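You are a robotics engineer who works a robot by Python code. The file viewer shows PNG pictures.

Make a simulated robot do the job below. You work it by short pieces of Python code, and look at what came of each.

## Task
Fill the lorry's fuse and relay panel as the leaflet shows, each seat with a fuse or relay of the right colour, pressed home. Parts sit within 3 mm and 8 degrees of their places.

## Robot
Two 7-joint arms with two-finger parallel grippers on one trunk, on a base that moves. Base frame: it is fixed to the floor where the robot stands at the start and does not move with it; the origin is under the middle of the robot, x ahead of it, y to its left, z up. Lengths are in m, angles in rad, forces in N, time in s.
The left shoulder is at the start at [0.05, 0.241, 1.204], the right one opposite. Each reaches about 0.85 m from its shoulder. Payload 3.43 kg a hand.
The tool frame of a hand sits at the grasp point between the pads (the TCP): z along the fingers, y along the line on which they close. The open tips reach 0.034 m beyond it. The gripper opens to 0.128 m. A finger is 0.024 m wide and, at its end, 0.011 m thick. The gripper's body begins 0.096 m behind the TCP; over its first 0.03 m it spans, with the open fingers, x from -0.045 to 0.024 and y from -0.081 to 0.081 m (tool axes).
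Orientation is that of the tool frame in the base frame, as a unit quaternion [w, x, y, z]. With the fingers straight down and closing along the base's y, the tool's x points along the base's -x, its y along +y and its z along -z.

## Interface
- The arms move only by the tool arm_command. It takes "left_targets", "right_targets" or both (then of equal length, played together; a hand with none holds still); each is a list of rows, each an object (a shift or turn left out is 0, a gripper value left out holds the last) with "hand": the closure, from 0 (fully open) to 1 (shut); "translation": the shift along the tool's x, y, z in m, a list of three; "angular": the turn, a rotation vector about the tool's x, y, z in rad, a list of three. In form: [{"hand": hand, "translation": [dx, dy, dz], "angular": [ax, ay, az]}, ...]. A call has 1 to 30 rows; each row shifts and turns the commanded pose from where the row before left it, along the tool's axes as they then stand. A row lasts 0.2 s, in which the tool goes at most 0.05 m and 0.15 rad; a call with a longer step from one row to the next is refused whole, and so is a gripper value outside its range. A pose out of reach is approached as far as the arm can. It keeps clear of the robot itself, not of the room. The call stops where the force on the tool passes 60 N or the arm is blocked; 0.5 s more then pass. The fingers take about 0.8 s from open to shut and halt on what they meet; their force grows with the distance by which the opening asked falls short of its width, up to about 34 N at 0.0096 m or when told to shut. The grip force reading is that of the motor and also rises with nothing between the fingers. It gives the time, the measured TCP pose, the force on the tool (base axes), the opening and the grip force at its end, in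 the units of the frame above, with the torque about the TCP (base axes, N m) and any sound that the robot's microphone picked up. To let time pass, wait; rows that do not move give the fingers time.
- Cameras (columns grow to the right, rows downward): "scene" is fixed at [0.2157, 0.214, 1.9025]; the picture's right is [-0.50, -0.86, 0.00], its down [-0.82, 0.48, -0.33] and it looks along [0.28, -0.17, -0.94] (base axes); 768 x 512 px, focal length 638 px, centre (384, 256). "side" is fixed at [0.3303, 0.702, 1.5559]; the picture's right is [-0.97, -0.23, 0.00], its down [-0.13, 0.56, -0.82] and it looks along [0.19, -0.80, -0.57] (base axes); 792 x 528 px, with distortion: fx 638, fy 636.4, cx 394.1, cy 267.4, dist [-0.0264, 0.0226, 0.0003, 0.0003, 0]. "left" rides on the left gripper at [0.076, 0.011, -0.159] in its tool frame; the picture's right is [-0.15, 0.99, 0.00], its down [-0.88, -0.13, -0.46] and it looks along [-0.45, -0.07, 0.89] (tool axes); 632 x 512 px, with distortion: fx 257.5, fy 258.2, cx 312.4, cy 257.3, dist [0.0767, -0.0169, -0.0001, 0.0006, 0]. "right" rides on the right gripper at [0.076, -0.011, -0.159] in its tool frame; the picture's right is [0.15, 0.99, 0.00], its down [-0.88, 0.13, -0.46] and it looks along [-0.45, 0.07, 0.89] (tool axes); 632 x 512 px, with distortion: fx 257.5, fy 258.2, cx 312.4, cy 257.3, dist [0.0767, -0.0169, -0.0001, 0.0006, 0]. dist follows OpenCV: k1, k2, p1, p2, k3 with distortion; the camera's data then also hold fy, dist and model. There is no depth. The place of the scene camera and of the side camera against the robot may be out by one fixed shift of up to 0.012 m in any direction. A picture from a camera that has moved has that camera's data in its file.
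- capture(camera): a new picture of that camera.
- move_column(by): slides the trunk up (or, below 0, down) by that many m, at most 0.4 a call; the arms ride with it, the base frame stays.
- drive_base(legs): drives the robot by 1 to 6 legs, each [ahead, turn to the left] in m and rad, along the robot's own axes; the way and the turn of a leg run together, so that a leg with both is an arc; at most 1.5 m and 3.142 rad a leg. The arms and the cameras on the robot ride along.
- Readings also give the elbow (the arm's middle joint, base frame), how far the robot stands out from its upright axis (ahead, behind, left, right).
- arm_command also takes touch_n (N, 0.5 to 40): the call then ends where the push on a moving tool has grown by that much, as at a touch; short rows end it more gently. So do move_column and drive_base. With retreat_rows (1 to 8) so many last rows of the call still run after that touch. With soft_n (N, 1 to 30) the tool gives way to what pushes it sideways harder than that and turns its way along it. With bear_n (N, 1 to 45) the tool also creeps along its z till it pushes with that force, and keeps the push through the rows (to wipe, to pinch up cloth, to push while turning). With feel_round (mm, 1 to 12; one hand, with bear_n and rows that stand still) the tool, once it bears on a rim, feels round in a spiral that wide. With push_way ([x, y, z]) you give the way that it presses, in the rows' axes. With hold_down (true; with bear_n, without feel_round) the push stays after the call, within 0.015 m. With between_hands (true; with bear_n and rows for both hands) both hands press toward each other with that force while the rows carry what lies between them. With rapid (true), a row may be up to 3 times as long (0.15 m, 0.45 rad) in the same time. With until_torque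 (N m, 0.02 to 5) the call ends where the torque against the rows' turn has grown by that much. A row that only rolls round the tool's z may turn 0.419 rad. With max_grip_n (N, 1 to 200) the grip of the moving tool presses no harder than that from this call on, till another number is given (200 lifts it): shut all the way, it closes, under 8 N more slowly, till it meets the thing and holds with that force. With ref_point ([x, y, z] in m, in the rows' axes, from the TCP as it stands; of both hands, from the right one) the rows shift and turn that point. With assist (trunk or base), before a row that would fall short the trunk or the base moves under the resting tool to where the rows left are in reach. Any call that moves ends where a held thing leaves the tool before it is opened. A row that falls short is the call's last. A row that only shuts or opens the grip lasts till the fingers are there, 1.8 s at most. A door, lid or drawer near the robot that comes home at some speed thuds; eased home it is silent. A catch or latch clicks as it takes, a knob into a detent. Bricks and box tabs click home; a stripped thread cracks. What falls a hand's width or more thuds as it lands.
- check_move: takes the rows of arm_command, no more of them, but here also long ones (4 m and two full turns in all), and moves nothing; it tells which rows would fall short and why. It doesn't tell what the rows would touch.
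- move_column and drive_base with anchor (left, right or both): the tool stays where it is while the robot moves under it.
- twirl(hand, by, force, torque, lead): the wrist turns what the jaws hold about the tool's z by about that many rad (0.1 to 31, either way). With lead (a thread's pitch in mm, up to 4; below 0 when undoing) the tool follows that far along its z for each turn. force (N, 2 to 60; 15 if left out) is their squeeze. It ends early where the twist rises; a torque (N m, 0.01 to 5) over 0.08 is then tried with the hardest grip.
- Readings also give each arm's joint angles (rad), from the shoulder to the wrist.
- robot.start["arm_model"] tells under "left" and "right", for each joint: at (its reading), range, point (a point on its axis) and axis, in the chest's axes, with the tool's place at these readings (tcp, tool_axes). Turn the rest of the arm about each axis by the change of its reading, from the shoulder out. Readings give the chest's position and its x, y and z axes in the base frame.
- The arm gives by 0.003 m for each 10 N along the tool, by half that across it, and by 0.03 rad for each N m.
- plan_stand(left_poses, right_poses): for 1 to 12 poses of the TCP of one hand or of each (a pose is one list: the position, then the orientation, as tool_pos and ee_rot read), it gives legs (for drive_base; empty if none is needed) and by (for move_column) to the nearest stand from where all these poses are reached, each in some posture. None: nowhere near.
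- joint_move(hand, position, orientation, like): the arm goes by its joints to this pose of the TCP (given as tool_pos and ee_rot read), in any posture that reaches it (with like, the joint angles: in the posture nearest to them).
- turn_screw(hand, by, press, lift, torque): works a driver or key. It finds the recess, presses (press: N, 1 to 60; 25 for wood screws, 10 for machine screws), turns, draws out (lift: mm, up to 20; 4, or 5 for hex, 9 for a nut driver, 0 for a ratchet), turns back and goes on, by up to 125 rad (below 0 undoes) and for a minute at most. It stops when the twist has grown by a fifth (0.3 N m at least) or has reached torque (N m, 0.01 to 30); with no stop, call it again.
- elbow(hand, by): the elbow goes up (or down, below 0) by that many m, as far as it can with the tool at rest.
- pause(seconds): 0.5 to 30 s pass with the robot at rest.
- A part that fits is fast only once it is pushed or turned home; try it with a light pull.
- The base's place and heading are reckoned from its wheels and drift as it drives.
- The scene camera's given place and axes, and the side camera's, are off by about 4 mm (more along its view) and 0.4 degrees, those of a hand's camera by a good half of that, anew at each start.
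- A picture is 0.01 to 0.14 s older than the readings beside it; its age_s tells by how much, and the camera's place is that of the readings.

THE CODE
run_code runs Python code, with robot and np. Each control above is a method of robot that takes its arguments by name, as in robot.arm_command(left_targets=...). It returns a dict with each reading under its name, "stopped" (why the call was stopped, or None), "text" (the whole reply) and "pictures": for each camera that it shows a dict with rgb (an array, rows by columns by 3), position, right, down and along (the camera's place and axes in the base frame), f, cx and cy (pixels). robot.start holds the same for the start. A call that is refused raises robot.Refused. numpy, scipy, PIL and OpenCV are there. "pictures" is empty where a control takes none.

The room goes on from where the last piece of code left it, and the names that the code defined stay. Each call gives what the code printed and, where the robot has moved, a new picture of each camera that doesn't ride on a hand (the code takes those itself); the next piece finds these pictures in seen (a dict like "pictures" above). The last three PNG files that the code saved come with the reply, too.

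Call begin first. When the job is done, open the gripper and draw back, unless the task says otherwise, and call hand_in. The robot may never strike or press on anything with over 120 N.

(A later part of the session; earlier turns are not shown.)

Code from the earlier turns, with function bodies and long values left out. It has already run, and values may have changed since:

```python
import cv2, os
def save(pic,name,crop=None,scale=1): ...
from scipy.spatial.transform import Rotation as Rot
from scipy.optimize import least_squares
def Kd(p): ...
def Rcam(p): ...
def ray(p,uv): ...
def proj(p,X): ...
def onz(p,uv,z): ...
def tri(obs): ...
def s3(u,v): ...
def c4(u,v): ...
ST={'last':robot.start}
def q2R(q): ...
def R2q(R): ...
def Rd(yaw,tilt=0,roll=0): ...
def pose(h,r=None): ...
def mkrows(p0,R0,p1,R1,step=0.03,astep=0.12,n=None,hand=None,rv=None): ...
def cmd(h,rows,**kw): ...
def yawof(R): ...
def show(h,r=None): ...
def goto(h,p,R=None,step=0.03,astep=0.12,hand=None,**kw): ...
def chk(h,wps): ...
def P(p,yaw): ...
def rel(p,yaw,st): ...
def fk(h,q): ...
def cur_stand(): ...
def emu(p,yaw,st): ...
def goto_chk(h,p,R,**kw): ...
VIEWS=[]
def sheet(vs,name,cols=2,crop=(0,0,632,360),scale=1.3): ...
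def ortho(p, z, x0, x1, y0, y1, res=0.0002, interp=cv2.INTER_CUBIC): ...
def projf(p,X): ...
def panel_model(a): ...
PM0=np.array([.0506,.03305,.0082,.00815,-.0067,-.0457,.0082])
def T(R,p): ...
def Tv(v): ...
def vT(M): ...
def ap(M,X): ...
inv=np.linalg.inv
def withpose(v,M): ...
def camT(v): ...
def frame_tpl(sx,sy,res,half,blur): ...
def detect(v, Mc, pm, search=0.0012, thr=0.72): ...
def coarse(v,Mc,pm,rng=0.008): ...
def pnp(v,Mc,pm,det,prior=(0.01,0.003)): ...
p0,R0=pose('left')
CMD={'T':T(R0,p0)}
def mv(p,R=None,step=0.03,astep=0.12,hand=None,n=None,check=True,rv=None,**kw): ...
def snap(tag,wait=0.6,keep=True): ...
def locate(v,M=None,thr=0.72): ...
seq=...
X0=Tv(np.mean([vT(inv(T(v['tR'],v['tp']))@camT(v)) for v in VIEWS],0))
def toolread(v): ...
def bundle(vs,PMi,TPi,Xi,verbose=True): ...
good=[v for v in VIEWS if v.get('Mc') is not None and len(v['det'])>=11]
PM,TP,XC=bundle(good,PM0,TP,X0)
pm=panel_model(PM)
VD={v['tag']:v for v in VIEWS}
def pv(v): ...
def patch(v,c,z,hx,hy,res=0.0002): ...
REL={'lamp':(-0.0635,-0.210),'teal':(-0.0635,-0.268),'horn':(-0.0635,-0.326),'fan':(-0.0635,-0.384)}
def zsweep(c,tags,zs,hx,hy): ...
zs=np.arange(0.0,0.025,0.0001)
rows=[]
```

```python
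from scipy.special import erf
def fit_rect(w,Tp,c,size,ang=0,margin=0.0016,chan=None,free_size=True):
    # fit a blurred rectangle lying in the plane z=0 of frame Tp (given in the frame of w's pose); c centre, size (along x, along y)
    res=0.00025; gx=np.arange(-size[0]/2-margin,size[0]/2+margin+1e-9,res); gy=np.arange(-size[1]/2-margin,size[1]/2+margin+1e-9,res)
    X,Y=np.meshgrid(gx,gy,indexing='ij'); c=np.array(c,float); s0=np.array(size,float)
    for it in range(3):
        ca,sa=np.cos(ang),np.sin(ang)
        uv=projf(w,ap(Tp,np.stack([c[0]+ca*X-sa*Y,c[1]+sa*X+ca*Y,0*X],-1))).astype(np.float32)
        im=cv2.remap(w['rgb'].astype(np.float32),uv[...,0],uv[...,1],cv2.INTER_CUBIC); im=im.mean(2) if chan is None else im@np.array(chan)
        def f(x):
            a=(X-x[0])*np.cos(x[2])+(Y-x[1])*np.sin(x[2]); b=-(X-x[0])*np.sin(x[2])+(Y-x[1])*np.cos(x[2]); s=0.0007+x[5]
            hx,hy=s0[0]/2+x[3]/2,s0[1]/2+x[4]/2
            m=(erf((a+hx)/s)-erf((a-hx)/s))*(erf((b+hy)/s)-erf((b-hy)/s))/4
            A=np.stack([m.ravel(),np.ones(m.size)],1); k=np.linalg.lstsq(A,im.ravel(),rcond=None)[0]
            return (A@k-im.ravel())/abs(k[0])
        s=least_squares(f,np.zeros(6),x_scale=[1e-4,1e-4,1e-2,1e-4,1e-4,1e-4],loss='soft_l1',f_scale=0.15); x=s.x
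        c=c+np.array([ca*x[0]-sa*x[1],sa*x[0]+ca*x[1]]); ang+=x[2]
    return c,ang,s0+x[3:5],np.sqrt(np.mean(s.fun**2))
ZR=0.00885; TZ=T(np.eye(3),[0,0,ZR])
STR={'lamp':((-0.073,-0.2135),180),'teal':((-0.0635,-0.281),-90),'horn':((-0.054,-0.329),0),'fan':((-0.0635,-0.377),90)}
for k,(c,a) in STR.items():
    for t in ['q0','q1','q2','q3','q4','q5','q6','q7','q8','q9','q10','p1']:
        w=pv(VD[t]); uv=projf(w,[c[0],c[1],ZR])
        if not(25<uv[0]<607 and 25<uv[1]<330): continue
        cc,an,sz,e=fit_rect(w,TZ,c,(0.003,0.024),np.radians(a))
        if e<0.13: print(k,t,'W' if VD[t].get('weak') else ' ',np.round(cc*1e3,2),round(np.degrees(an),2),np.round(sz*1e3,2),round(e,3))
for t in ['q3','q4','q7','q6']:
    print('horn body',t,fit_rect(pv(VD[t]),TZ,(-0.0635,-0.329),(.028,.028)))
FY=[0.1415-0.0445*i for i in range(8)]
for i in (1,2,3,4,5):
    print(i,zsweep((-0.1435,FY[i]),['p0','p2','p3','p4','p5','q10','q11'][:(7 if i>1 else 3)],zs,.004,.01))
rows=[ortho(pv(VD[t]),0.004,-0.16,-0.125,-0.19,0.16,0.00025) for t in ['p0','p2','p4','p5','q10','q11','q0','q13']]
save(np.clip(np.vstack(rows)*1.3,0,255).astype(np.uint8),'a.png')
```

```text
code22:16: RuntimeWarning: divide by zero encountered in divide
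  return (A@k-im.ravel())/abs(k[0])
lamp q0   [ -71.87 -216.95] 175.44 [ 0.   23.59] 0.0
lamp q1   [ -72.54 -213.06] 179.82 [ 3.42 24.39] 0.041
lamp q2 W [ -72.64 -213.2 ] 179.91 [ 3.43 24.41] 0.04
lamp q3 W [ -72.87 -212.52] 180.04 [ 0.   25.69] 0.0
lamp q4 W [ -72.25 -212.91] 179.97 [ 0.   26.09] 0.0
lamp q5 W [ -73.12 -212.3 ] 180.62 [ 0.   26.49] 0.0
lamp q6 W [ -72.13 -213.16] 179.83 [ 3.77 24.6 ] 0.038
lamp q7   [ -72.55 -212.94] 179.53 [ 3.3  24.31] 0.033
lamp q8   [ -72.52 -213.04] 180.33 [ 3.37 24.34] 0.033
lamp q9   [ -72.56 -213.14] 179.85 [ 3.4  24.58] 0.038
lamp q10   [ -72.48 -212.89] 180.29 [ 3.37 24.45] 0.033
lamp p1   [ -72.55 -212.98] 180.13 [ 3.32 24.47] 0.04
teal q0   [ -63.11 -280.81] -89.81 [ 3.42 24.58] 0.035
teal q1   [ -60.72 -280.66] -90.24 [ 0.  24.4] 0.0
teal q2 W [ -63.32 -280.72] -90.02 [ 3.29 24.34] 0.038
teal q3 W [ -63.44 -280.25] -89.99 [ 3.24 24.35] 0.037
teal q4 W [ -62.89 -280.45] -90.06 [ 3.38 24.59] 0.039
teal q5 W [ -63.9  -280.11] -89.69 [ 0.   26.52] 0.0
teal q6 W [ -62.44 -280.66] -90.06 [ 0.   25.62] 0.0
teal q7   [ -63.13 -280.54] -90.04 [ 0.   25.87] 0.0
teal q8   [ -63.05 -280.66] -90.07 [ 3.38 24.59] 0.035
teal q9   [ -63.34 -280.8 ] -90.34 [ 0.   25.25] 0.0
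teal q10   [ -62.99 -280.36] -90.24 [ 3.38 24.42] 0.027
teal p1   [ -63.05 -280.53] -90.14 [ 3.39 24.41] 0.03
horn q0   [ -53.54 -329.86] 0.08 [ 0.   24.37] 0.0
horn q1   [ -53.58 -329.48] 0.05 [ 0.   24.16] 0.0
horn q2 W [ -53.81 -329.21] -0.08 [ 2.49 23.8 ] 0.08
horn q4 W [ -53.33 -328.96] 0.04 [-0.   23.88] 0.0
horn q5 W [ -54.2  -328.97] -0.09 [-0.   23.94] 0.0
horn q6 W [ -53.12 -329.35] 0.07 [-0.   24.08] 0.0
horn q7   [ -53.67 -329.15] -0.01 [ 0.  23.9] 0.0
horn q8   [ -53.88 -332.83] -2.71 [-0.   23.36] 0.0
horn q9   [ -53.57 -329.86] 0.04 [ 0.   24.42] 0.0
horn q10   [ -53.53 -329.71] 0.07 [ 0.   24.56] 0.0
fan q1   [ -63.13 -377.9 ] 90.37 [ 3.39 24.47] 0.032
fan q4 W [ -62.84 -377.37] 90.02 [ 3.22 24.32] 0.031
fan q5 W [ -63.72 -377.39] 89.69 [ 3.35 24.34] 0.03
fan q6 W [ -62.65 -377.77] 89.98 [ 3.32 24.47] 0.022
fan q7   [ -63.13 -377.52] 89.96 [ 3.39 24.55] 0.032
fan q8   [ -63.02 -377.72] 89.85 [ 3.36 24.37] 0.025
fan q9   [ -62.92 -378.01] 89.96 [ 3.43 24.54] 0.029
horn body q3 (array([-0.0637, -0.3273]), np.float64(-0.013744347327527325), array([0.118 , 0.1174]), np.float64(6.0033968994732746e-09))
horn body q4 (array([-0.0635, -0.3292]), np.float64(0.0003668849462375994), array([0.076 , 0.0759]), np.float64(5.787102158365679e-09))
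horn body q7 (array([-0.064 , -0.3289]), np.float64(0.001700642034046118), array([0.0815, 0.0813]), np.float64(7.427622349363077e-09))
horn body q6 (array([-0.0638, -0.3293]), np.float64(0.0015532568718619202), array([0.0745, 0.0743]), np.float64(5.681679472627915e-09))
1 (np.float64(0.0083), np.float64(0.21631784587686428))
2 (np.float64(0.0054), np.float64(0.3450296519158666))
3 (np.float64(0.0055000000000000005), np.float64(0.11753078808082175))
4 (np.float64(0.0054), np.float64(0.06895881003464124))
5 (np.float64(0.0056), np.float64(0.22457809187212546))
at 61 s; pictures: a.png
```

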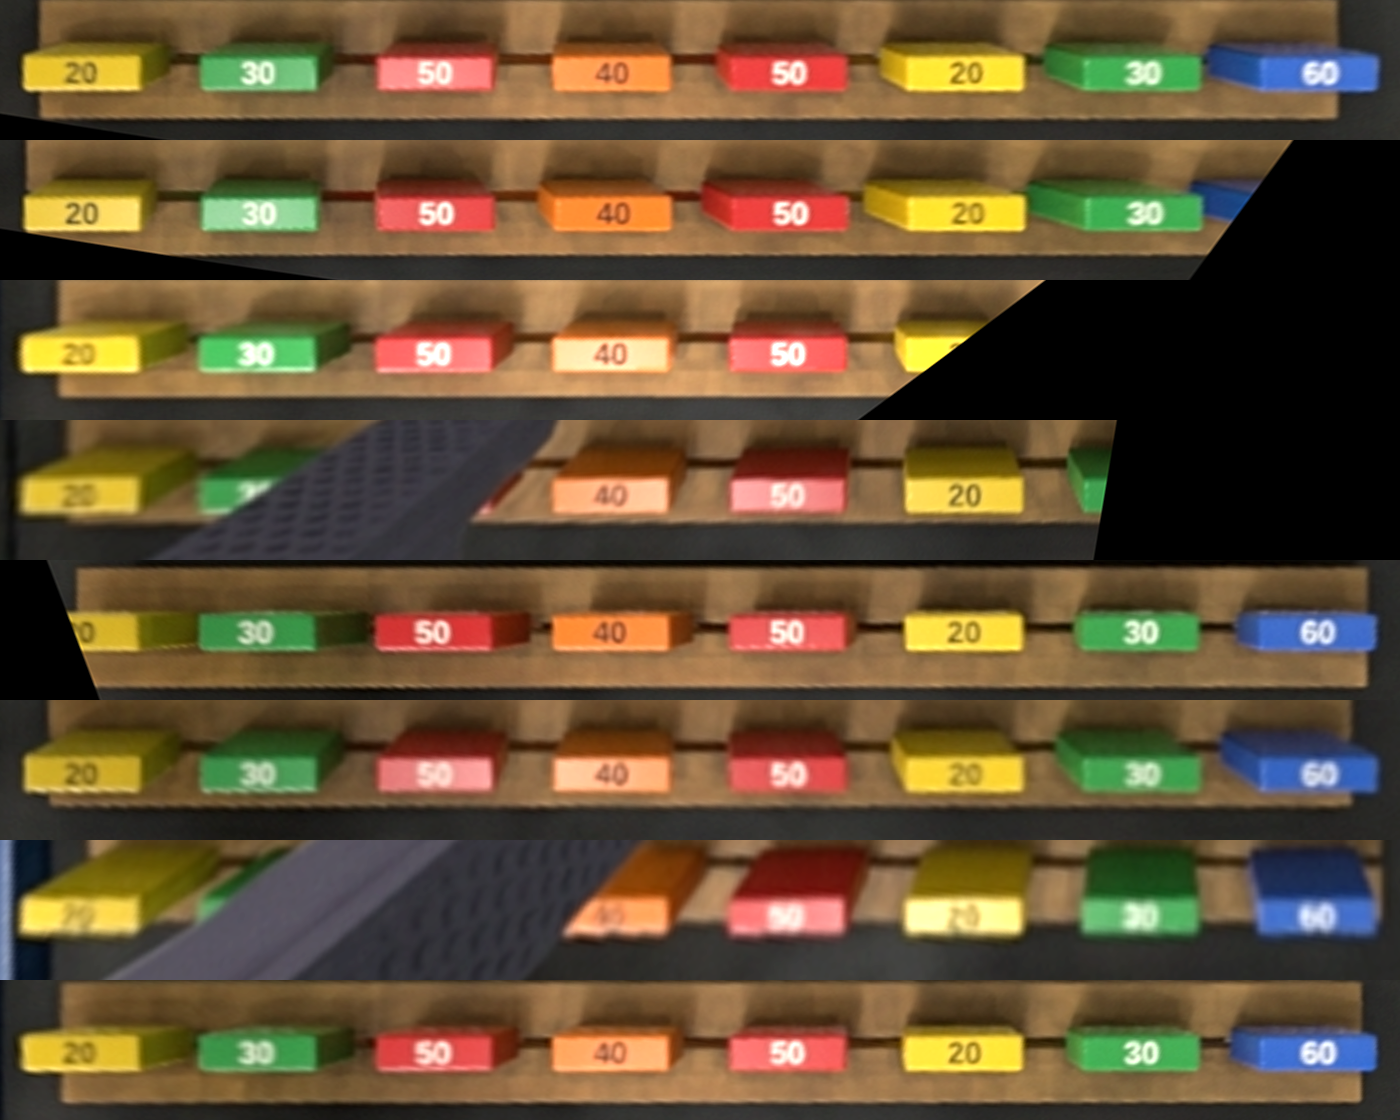

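```python
import inspect
def fit_rect(w,Tp,c,size,ang=0,margin=0.0016,chan=None):
    res=0.00025; gx=np.arange(-size[0]/2-margin,size[0]/2+margin+1e-9,res); gy=np.arange(-size[1]/2-margin,size[1]/2+margin+1e-9,res)
    X,Y=np.meshgrid(gx,gy,indexing='ij'); c=np.array(c,float); s0=np.array(size,float)
    for it in range(4):
        ca,sa=np.cos(ang),np.sin(ang)
        uv=projf(w,ap(Tp,np.stack([c[0]+ca*X-sa*Y,c[1]+sa*X+ca*Y,0*X],-1))).astype(np.float32)
        im=cv2.remap(w['rgb'].astype(np.float32),uv[...,0],uv[...,1],cv2.INTER_CUBIC); im=im.mean(2) if chan is None else im@np.array(chan)
        sc_=np.percentile(im,95)-np.percentile(im,5)
        def f(x):
            a=(X-x[0])*np.cos(x[2])+(Y-x[1])*np.sin(x[2]); b=-(X-x[0])*np.sin(x[2])+(Y-x[1])*np.cos(x[2]); s=0.0007+x[5]
            hx,hy=s0[0]/2+x[3]/2,s0[1]/2+x[4]/2
            m=(erf((a+hx)/s)-erf((a-hx)/s))*(erf((b+hy)/s)-erf((b-hy)/s))/4
            A=np.stack([m.ravel(),np.ones(m.size)],1); k=np.linalg.lstsq(A,im.ravel(),rcond=None)[0]
            return (A@k-im.ravel())/sc_
        s=least_squares(f,np.zeros(6),x_scale=[1e-4,1e-4,1e-2,1e-4,1e-4,1e-4],loss='soft_l1',f_scale=0.15,bounds=([-.003,-.003,-.15,-.0015,-.003,-.0005],[.003,.003,.15,.0015,.003,.001])); x=s.x
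        c=c+np.array([ca*x[0]-sa*x[1],sa*x[0]+ca*x[1]]); ang+=x[2]
    return c,ang,s0+x[3:5],np.sqrt(np.mean(s.fun**2))
for t in ['q1','q2','q4','q7','q9','q10']:
    w=pv(VD[t]); print(t,fit_rect(w,TZ,(-0.0535,-0.329),(0.003,0.024),0))
for t in ['q4','q7']: print('body',fit_rect(pv(VD[t]),TZ,(-0.063,-0.329),(.028,.028)))
# tool pose in the panel frame -> base
def TPp(x,y,z,yaw=0): return TP@T(Rd(yaw),[x,y,z])
def mvp(x,y,z,yaw=0,**kw):
    M=ECOR@TPp(x,y,z,yaw); return mv(M[:3,3],M[:3,:3],**kw)
ECOR=np.eye(4)
def toolp(v): return v['Mc']@inv(XC)
def rep(v):
    M=toolp(v); print(v['tag'],'n',len(v['det']),'e %.3f'%v.get('e',0),'tool',np.round(M[:3,3]*1e3,2),'yaw %.2f'%yawof(M[:3,:3]),'zax',np.round(M[:2,2]*1e3,1),'F',v['F'],'open',v['open'])
def look(tag,wait=0.6,thr=0.72):
    v=snap(tag,wait); M0=inv(TP)@toolread(v)@XC
    if locate(v,M0,thr) is None: v['Mc']=M0; v['weak']=True
    rep(v); return v
def hv(opening): return float(np.clip(1-opening/0.128,0,1))
mvp(-0.023,0,0.06,0,hand=hv(0.028)); cmd('left',[{}]*4)
v1=look('o28')
cmd('left',[{'hand':hv(0.009)}]*4); v2=look('o9')
r=mvp(-0.023,0,0.025,0,step=0.002,touch_n=2.0); show('left')
v3=look('touch')
mvp(-0.023,0,0.06,0)
sheet([v1,v2,v3],'a.png',crop=(200,120,440,360),scale=3)
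```

```text
q1 (array([-0.0536, -0.3294]), np.float64(0.0007217354705618261), array([0.0024, 0.0238]), np.float64(0.08826740925038842))
q2 (array([-0.0538, -0.3292]), np.float64(-0.0014237949953328894), array([0.0025, 0.0238]), np.float64(0.07631564265371997))
q4 (array([-0.0533, -0.329 ]), np.float64(0.0006112302961287015), array([0.0025, 0.0237]), np.float64(0.0397847622121838))
q7 (array([-0.0537, -0.3291]), np.float64(-0.0002542887954499336), array([0.0024, 0.0236]), np.float64(0.06806848252719822))
q9 (array([-0.0536, -0.3314]), np.float64(-0.00010768140226926899), array([0.0025, 0.027 ]), np.float64(0.16698639241240684))
q10 (array([-0.0535, -0.3313]), np.float64(0.00037870568271892405), array([0.0024, 0.027 ]), np.float64(0.19243357685853021))
body (array([-0.0629, -0.3289]), np.float64(0.0015375412312423418), array([0.0282, 0.0281]), np.float64(0.2288975172803922))
body (array([-0.0639, -0.3283]), np.float64(-0.006057164388709424), array([0.0286, 0.0285]), np.float64(0.2429594402736573))
o28 n 20 e 0.044 tool [-24.06   1.74  58.96] yaw 0.14 zax [-4.8  3.4] F [ 0.5 -0.4  0.5] open 0.0283
o9 n 22 e 0.058 tool [-24.1    1.7   58.96] yaw 0.14 zax [-4.2  3.7] F [ 1.1 -0.1  0. ] open 0.0084
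STOPPED stopped in row 15 (left hand): the force on the tool changed by as much as was asked; the commanded pose now lies on the row's line, as far along as the tool got
left t 69.5 p [0.5596 0.1376 1.0284] yaw -0.23 z [-0.004  0.002 -1.   ] F [0.3, 0.2, 0.8] T [0.02, -0.02, 0.02] open 0.0084 g 0.1
touch n 21 e 0.069 tool [-23.97   1.26  34.1 ] yaw 0.16 zax [-3.4  2.5] F [-0.7 -0.1  0.6] open 0.0084
at 71 s; pictures: scene, side, a.png
```

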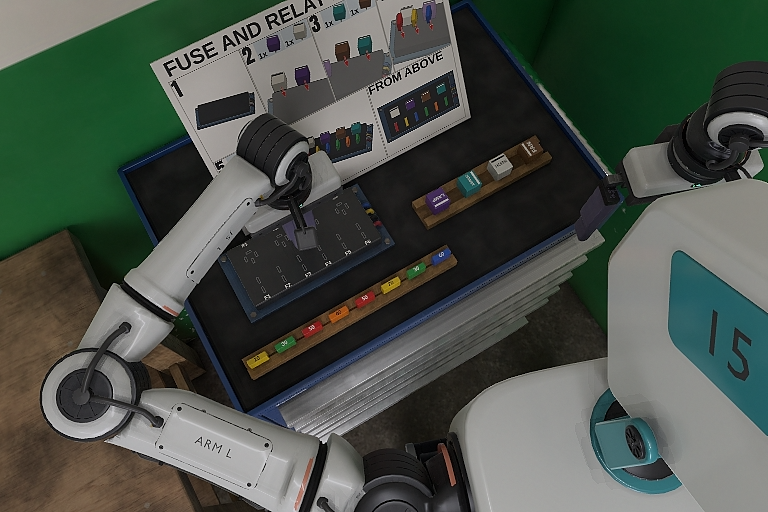

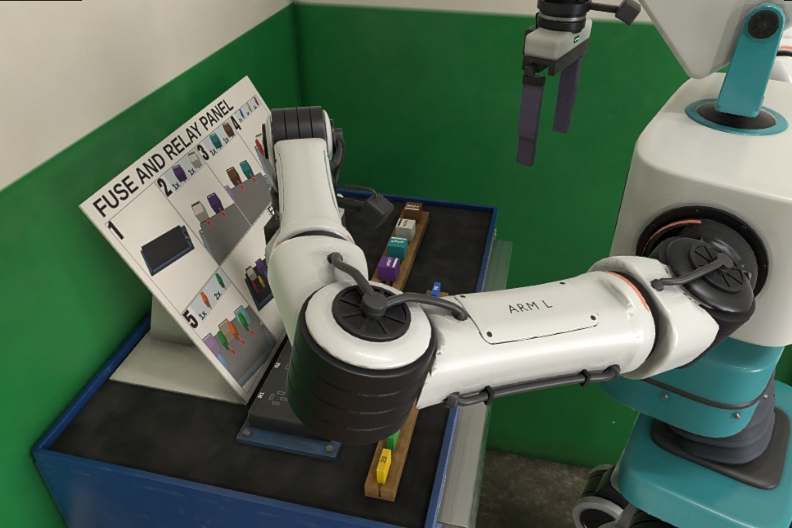

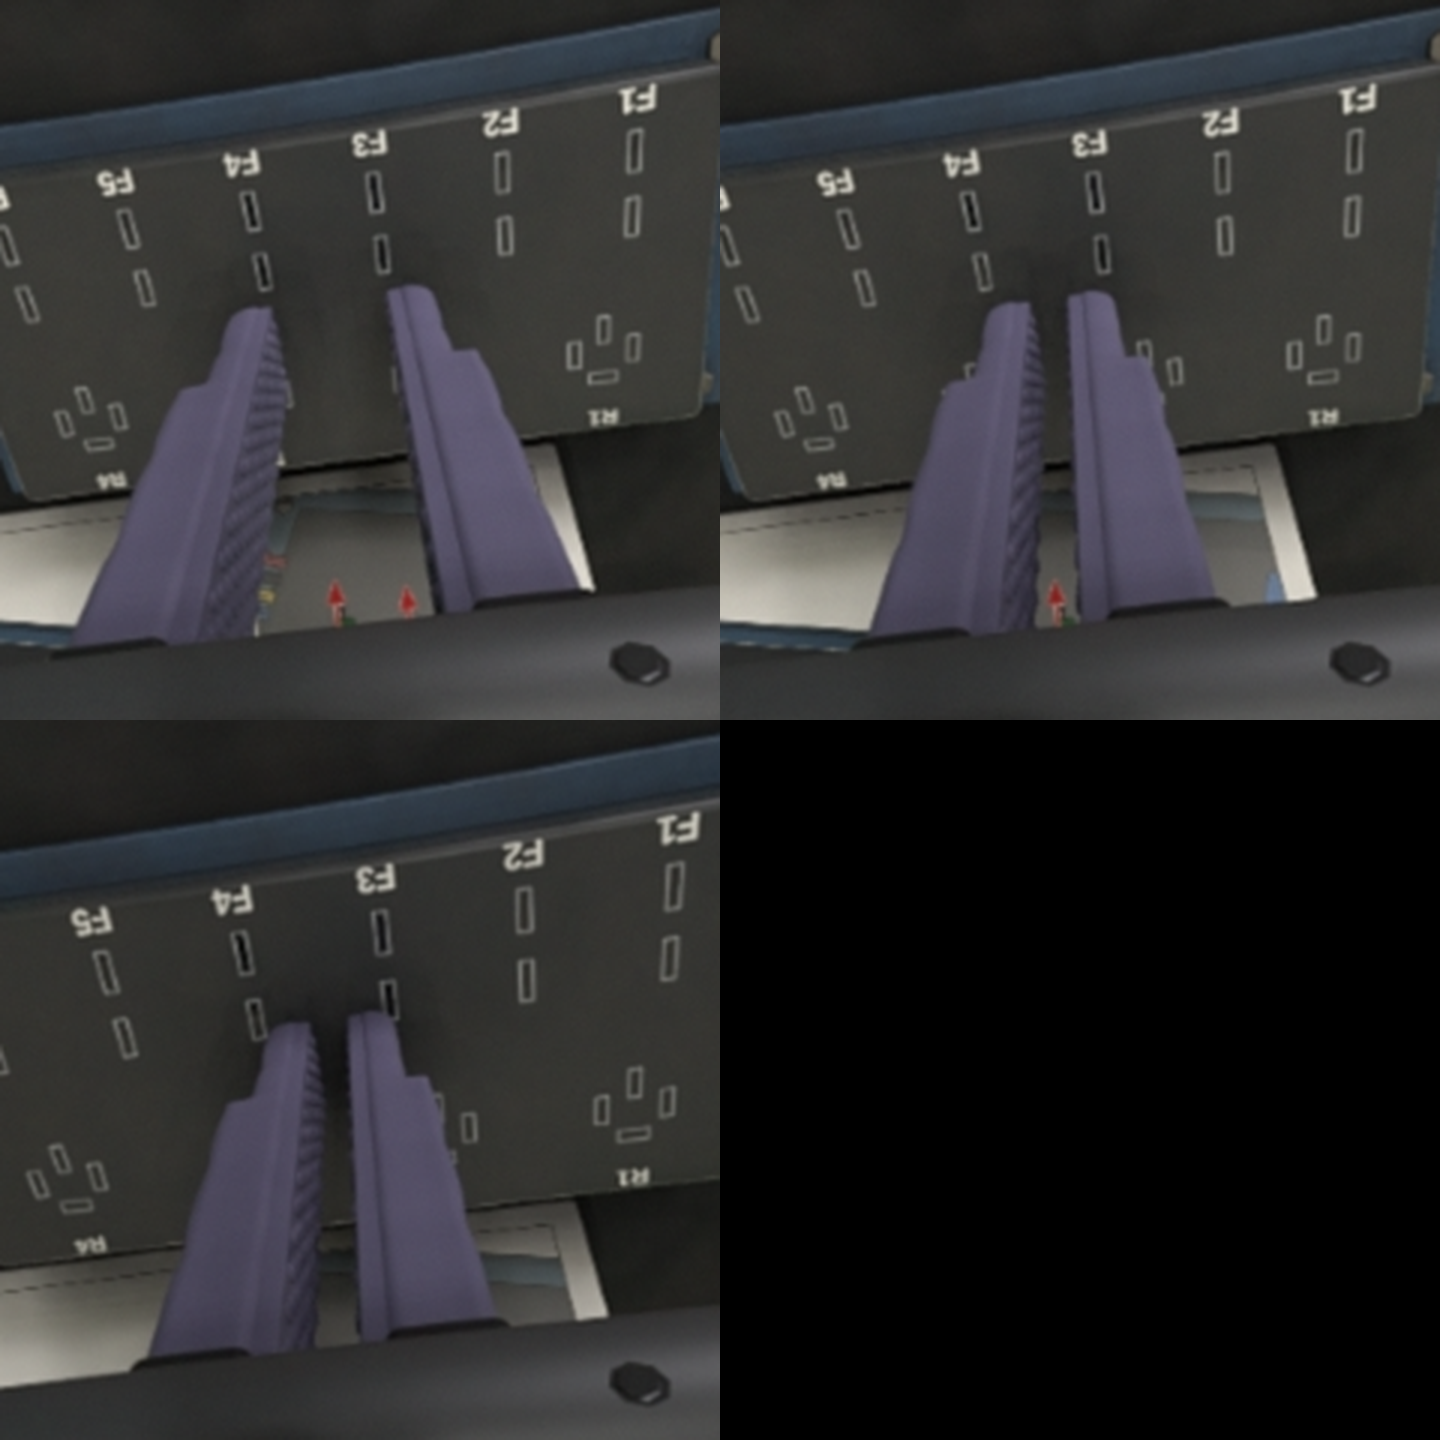

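```python
zs2=np.arange(-0.035,-0.005,0.0002)
print('relay rack',zsweep((-0.063,-0.185),['q1','q8','q9','q3','q2'],zs2,.024,.008), zsweep((-0.083,-0.24),['q7','q8','q9','q10','p1'],zs2,.004,.02))
print('fuse rack',zsweep((-0.1585,-0.03),['p0','p1','q10','q9','q13'],zs2,.004,.03),zsweep((-0.1285,-0.03),['q10','q9','q13','q8'],zs2,.003,.03))
def sync(v): CMD['T']=TP@toolp(v)
def servo(x,y,z,yaw,tag,tol=0.00025,it=4,**kw):
    for i in range(it):
        mvp(x,y,z,yaw,**(kw if i==0 else {})); v=look(tag+str(i)); sync(v)
        M=toolp(v); d=M[:3,3]-[x,y,z]; a=Rot.from_matrix(M[:3,:3]@Rd(yaw).T).as_rotvec()
        if np.hypot(d[0],d[1])<tol and abs(d[2])<0.001 and np.abs(a).max()<0.004: break
    return v
v=look('s'); sync(v)
RP={'lamp':(-0.06305,-0.2130),'teal':(-0.06305,-0.2711),'horn':(-0.06305,-0.3292),'fan':(-0.06305,-0.3872)}
mvp(-0.04,-0.05,0.085,0,hand=hv(0.044))
mvp(*RP['horn'],0.085,0)
v=servo(*RP['horn'],0.055,0,'h')
save(v,'a.png',crop=(100,60,632,360),scale=2.5)
```

```text
relay rack (np.float64(-0.01760000000000011), np.float64(0.10002843619173955)) (np.float64(-0.016600000000000115), np.float64(0.10049272828823472))
fuse rack (np.float64(-0.01720000000000011), np.float64(0.008595397134392738)) (np.float64(-0.019600000000000097), np.float64(0.02243491207292697))
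s n 22 e 0.061 tool [-22.81  -1.47  59.78] yaw 0.13 zax [ 2.4 -2.1] F [0.1 0.6 0.4] open 0.0084
h0 n 1 e 0.000 tool [ -63.12 -329.72   53.56] yaw -0.41 zax [ 2.1 -0.4] F [ 0.1 -0.7 -0.2] open 0.0446
h1 n 2 e 0.000 tool [ -62.05 -328.16   55.03] yaw 0.11 zax [ 2.6 -0.9] F [ 0.6 -0.5 -0.5] open 0.0446
h2 n 2 e 0.000 tool [ -64.02 -329.64   56.39] yaw 0.07 zax [-5.7  4.4] F [0.7 0.1 0.3] open 0.0446
h3 n 1 e 0.000 tool [ -63.15 -329.47   54.6 ] yaw 0.17 zax [ 1.9 -0.6] F [ 0.3 -0.3 -0.1] open 0.0446
at 79 s; pictures: scene, side, a.png
```

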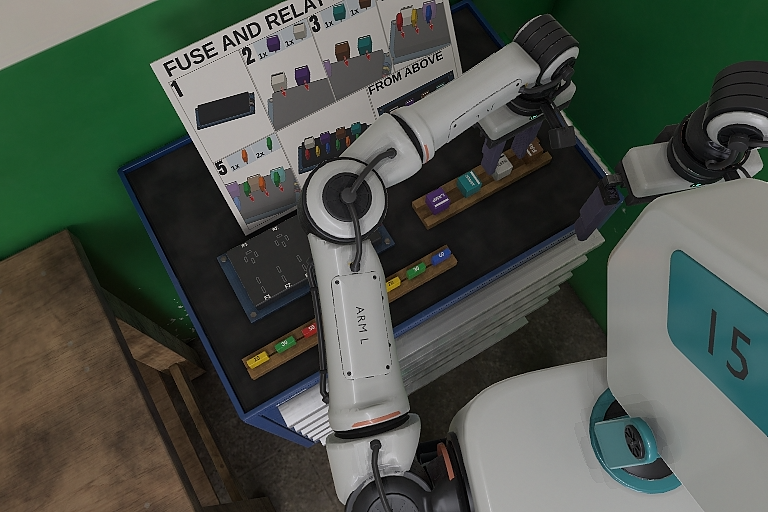

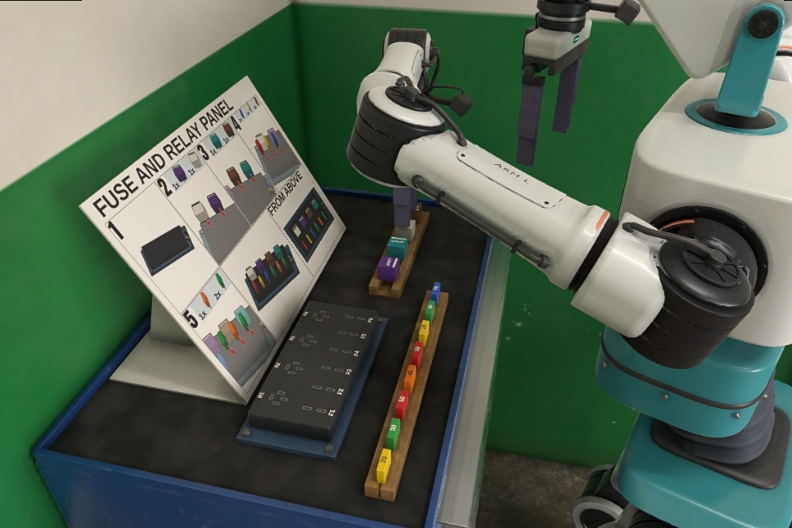

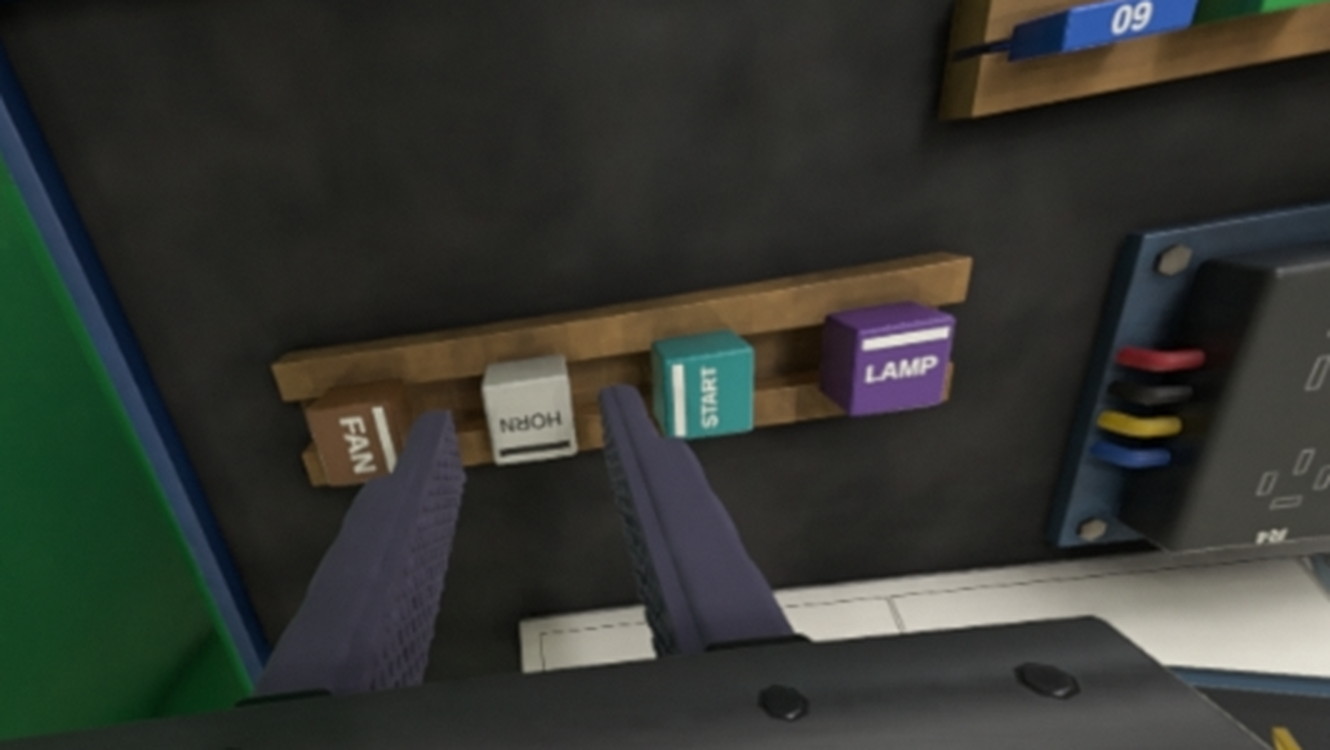

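```python
RA={'lamp':180,'teal':-90,'horn':0,'fan':90}; INRACK=set(RA)
def stripe_c(k): a=np.radians(RA[k]); return np.array(RP[k])+0.0095*np.array([np.cos(a),np.sin(a)])
def rackpose(v,verbose=True):
    M=inv(TP)@toolread(v)@XC; w=withpose(v,M); P3=[];UV=[]
    for k in INRACK:
        c=stripe_c(k); uv=projf(w,[c[0],c[1],ZR])
        if not(25<uv[0]<607 and 25<uv[1]<330): continue
        cc,an,sz,e=fit_rect(w,TZ,c,(0.003,0.024),np.radians(RA[k]))
        ok=e<0.11 and abs(sz[1]-0.0242)<0.0009 and np.linalg.norm(cc-c)<0.003
        if verbose: print('  ',k,np.round((cc-c)*1e3,2),round(np.degrees(an),2),np.round(sz*1e3,2),round(e,3),ok)
        if ok: P3.append([c[0],c[1],ZR]);UV.append(projf(w,[cc[0],cc[1],ZR]))
    for j,uv in v.get('det',{}).items(): P3.append(pm[j]);UV.append(uv)
    if P3:
        Mt=M@inv(XC)
        f=lambda x:np.r_[((projf(withpose(v,Mt@Tv(x)@XC),np.array(P3))-np.array(UV))/0.12).ravel(),x[:3]/0.0012,x[3:]/0.0005]
        s=least_squares(f,np.zeros(6),x_scale=1e-3,loss='soft_l1'); M=Mt@Tv(s.x)@XC
    v['Mc']=M; rep(v); return v
def lookr(tag,verbose=True):
    v=snap(tag); M0=inv(TP)@toolread(v)@XC; v['det']=detect(v,M0,pm,0.0016); return rackpose(v,verbose)
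rackpose(v); sync(v)
mvp(*RP['horn'],0.021,0,step=0.006,touch_n=4)
v=lookr('hdown'); save(v,'a.png',crop=(100,60,632,360),scale=2.5)
```

```text
horn [-0.05 -0.1 ] -0.33 [ 2.39 24.25] 0.076 True
   teal [-0.19 -0.22] -89.84 [ 3.33 24.42] 0.056 True
   lamp [-0.06 -0.21] 180.33 [ 3.37 24.36] 0.037 True
   fan [-1.59 -0.37] 89.56 [ 3.3  21.67] 0.095 False
h3 n 1 e 0.000 tool [ -63.11 -329.27   54.71] yaw 0.13 zax [ 1.7 -1.3] F [ 0.3 -0.3 -0.1] open 0.0446
   horn [-0.05  0.15] -0.31 [ 2.42 24.47] 0.106 True
   teal [-1.89  0.01] -89.31 [ 3.19 21.  ] 0.144 False
   lamp [ 0.09 -0.22] 180.09 [ 3.32 24.27] 0.045 True
   fan [-3.18  0.08] 89.07 [ 1.99 21.  ] 0.229 False
hdown n 0 e 0.000 tool [ -63.37 -328.6    20.1 ] yaw 0.19 zax [2.2 0.8] F [ 0.3  0.8 -0.4] open 0.0446
at 82 s; pictures: scene, side, a.png
```

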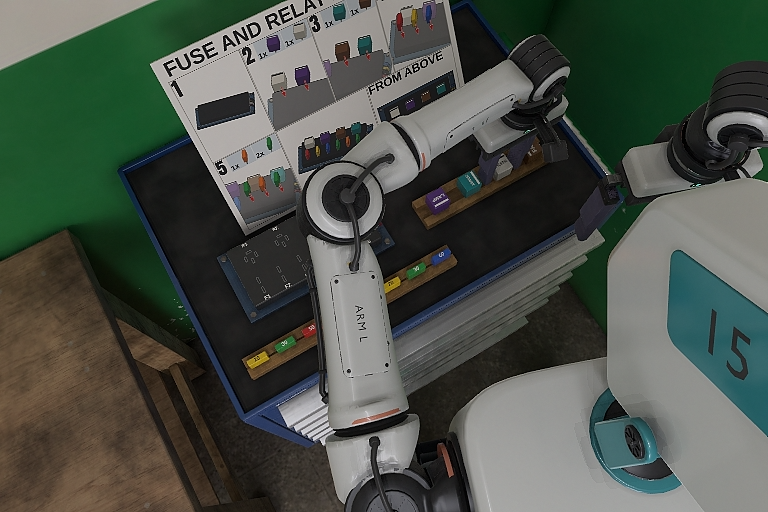

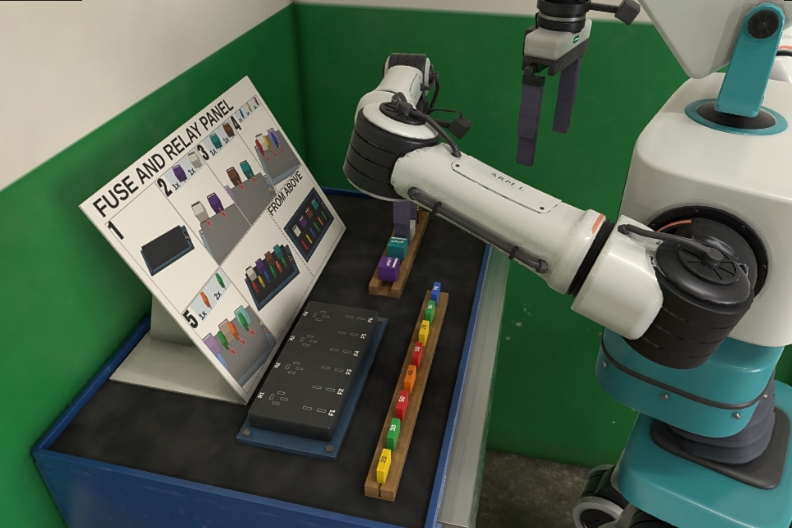

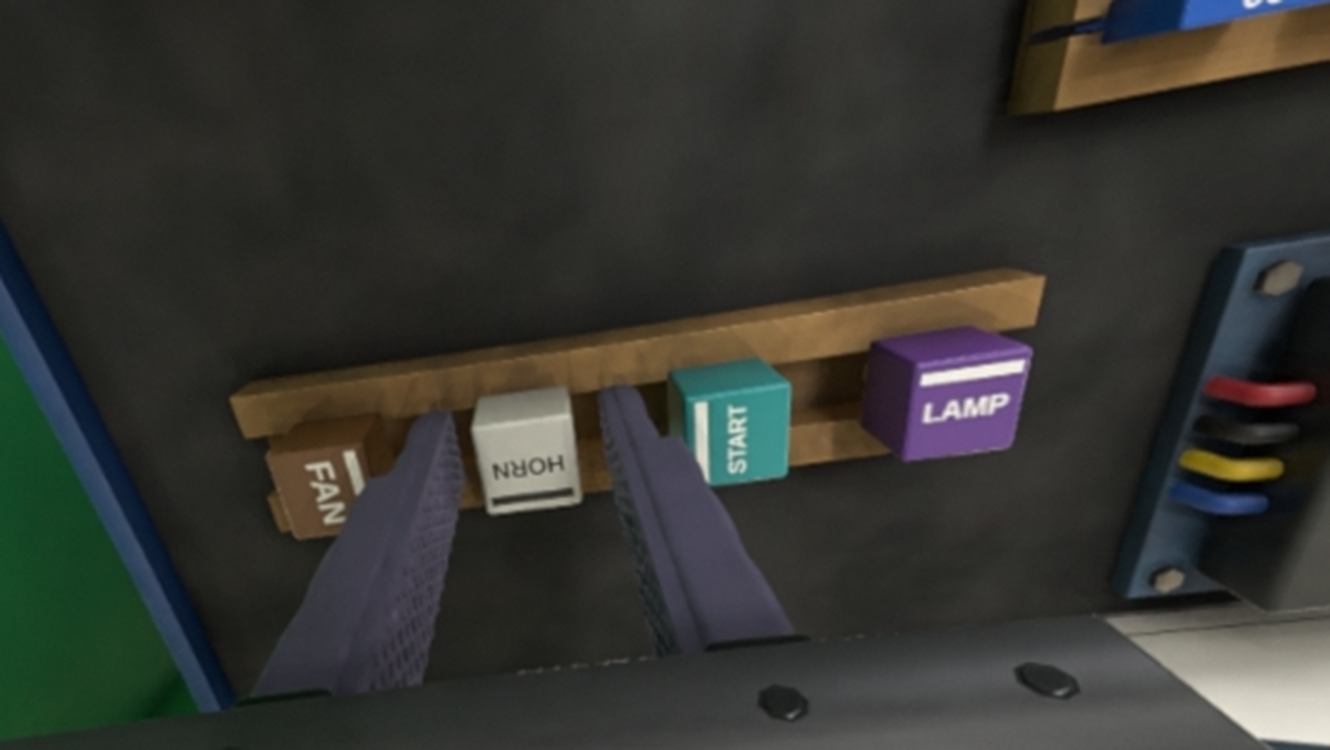

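```python
def close_on(w0,w1,n=5):
    rows=[{'hand':hv(w)} for w in np.linspace(w0,w1,n)]+[{'hand':1.0}]+[{}]*3
    r=cmd('left',rows); show('left'); return r
def stripe_tool(v,ztop,a_tool,c0=(0,0)):
    # part frame in the tool frame: x,y as the tool's, plane at tool z=ztop; a_tool: direction of the stripe from the centre
    w=withpose(v,XC); a=np.radians(a_tool); u=np.array([np.cos(a),np.sin(a)])
    cc,an,sz,e=fit_rect(w,T(np.eye(3),[0,0,ztop]),np.array(c0)+0.0095*u,(0.003,0.024),a)
    c=cc-0.0095*np.array([np.cos(an),np.sin(an)])
    print('   in hand: centre',np.round(c*1e3,2),'ang %.2f'%np.degrees(an),'size',np.round(sz*1e3,2),'e %.3f'%e); return c,an
vd=v; zt=toolp(vd)[2,3]-ZR; print(zt)
stripe_tool(vd,zt,180)
close_on(0.038,0.022)
INRACK.discard('horn')
v=lookr('hgrip',False); stripe_tool(v,zt,180); vg=v
C=CMD['T']; mv(C[:3,3]+[0,0,0.025],step=0.005); show('left')
C=CMD['T']; mv(C[:3,3]+[0,0,0.035])
v=lookr('hup',False); stripe_tool(v,zt,180)
sheet([vg,v],'a.png',crop=(230,160,400,330),scale=4)
```

```text
0.011254728363410179
   in hand: centre [-0.26 -0.54] ang 180.45 size [ 2.43 24.56] e 0.098
left t 84.7 p [ 0.5188 -0.1927  1.0137] yaw -0.23 z [ 0.002 -0.    -1.   ] F [0.4, -0.4, 0.5] T [0.02, 0.05, -0.01] open 0.0268 g 34.1
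hgrip n 0 e 0.000 tool [ -63.31 -328.58   20.1 ] yaw 0.21 zax [2.3 0.3] F [ 0.  -0.2  0.4] open 0.0268
   in hand: centre [-0.25 -0.12] ang 180.21 size [ 2.53 24.64] e 0.114
left t 86.7 p [ 0.5191 -0.1931  1.039 ] yaw -0.23 z [ 0.002 -0.    -1.   ] F [-0.1, 0.0, -0.3] T [0.03, -0.01, 0.0] open 0.0268 g 33.8
hup n 6 e 0.000 tool [ -63.75 -329.36   79.09] yaw 0.14 zax [ 2. -1.] F [-0.6  0.4 -0.5] open 0.0268
   in hand: centre [-0.23  1.46] ang 179.95 size [ 2.64 27.  ] e 0.158
at 88 s; pictures: scene, side, a.png
```

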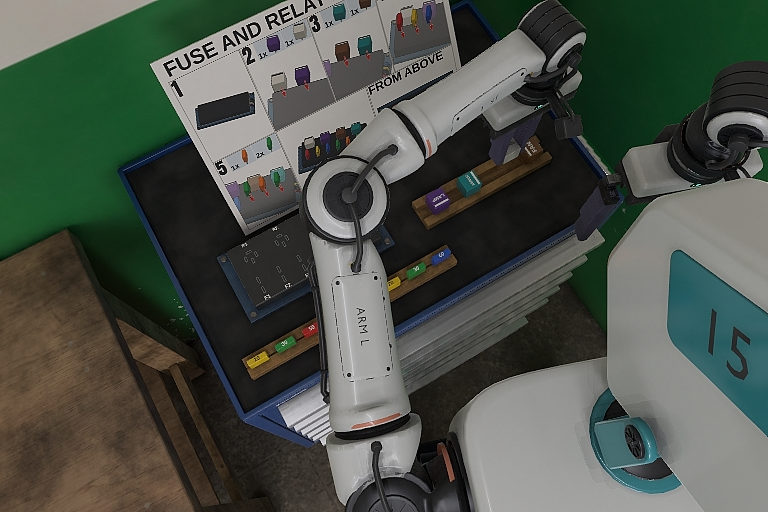

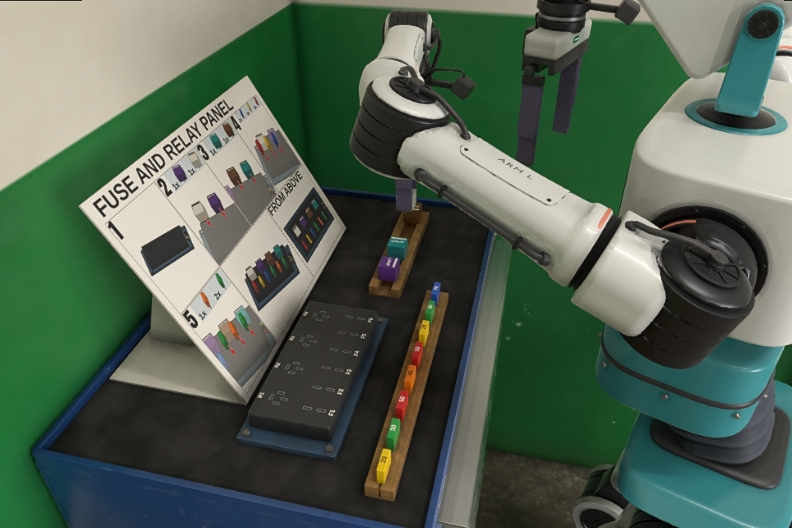

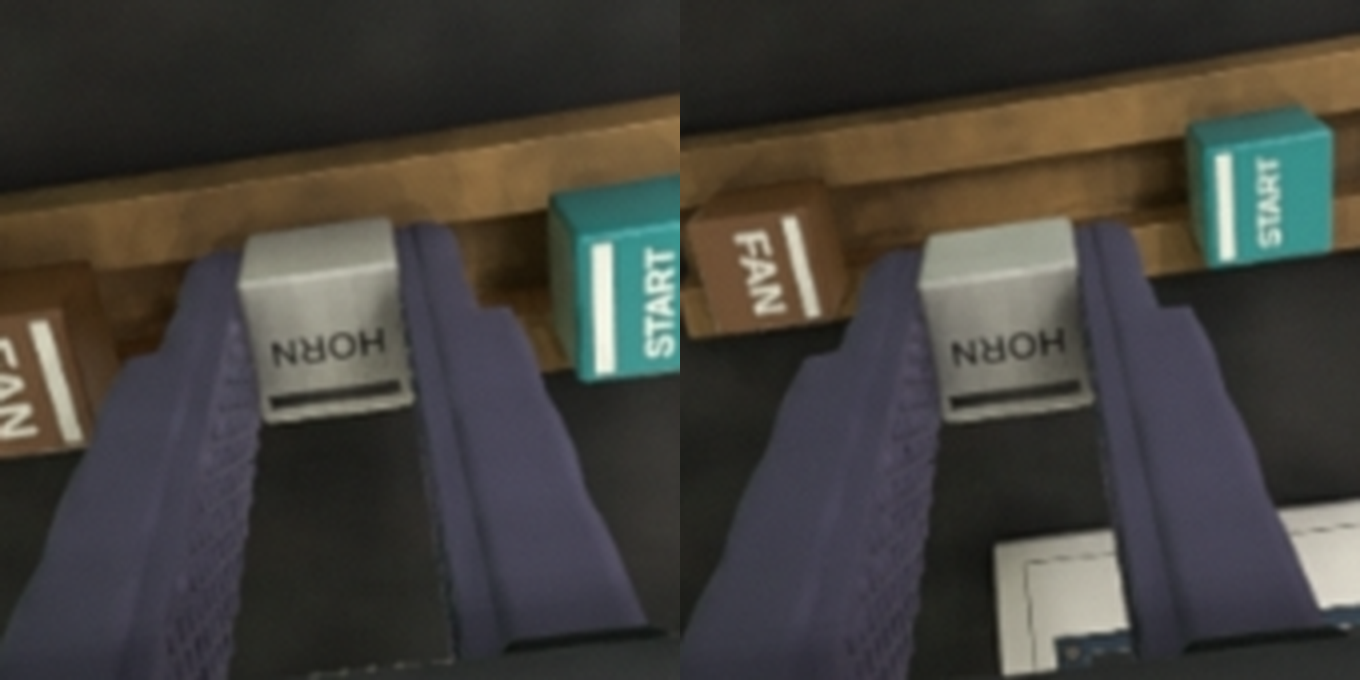

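```python
def Rz(a): return Rot.from_euler('z',a,degrees=True).as_matrix()
def parterr(v,tip,target,yaw):
    M=toolp(v); d=ap(M,tip)-np.array(target); a=Rot.from_matrix(M[:3,:3]@Rd(yaw).T).as_rotvec(); return d,a
def nudge(d,a=(0,0,0),tip=(0,0,0),n=1,**kw):
    # shift by d and turn by a (panel axes) about the tool point tip
    C=CMD['T']; Rp=TP[:3,:3]; R=Rot.from_rotvec(Rp@np.array(a,float)).as_matrix()@C[:3,:3]
    p=ap(C,tip)+Rp@np.array(d,float)-R@np.array(tip,float)
    return mv(p,R,n=n,check=False,**kw)
def align(tip,target,yaw,tag,it=6,tol=0.00018,gain=0.7,lk=None):
    for i in range(it):
        v=(lk or look)(tag+str(i)); d,a=parterr(v,tip,target,yaw); print('     err',np.round(d*1e3,2),np.round(a*1e3,1))
        if (np.hypot(*d[:2])<tol and abs(d[2])<0.001 and np.abs(a).max()<0.005) or i==it-1: break
        a=np.where(np.abs(a)>0.002,a,0)
        nudge(-gain*d,-0.5*a,tip)
    return v
sync(v)
tip=np.array([-0.00025,-0.0001,zt+0.026+0.011])
SEAT={'R%d'%(i+1):(0,(1.5-i)*PM[0]) for i in range(4)}; SEAT.update({'F%d'%(i+1):(PM[5],(2.5-i)*PM[1]) for i in range(6)})
mvp(-0.04,-0.15,0.085,0); mvp(*SEAT['R1'],0.08,0); mvp(*SEAT['R1'],0.056,0,step=0.01)
v=align(tip,[*SEAT['R1'],0.007],0,'r1_')
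save(v,'a.png',crop=(130,100,450,360),scale=3.5)
print(ST['last']['left_joint angles'],ST['last']['left_elbow'])
```

```text
r1_0 n 24 e 0.043 tool [ 2.3  78.48 56.98] yaw -0.34 zax [-2.6 -0.8] F [ 0.5 -0.4 -1.3] open 0.0268
     err [2.42 0.31 1.73] [-0.8  2.6 -5.9]
r1_1 n 24 e 0.045 tool [ 1.1  77.92 55.77] yaw 0.12 zax [-3.2 -0.3] F [ 0.8 -0.4  0. ] open 0.0268
     err [ 1.2  -0.23  0.52] [-0.3  3.2  2.2]
r1_2 n 24 e 0.045 tool [-0.3  78.63 55.49] yaw 0.16 zax [-2.7 -0.8] F [-0.5  0.4  0.2] open 0.0268
     err [-0.18  0.46  0.24] [-0.8  2.7  2.8]
r1_3 n 24 e 0.052 tool [-0.7  77.7  55.48] yaw 0.11 zax [-4.1  0.2] F [-0.4 -0.7  0.9] open 0.0268
     err [-0.65 -0.42  0.22] [0.2 4.1 2. ]
r1_4 n 24 e 0.042 tool [ 0.15 77.2  55.22] yaw 0.13 zax [-3.8 -0.6] F [ 0.3  0.  -0.4] open 0.0268
     err [ 0.21 -0.96 -0.03] [-0.5  3.8  2.3]
r1_5 n 24 e 0.058 tool [-0.42 78.76 55.24] yaw -0.37 zax [ 3.7 -4.6] F [ 0.3  0.3 -0.1] open 0.0268
     err [ 0.01  0.41 -0.02] [-4.6 -3.7 -6.5]
[1.925, 1.257, -1.749, 1.84, -1.424, 1.689, -2.217] [0.3907, 0.4445, 1.2458]
at 99 s; pictures: scene, side, a.png
```

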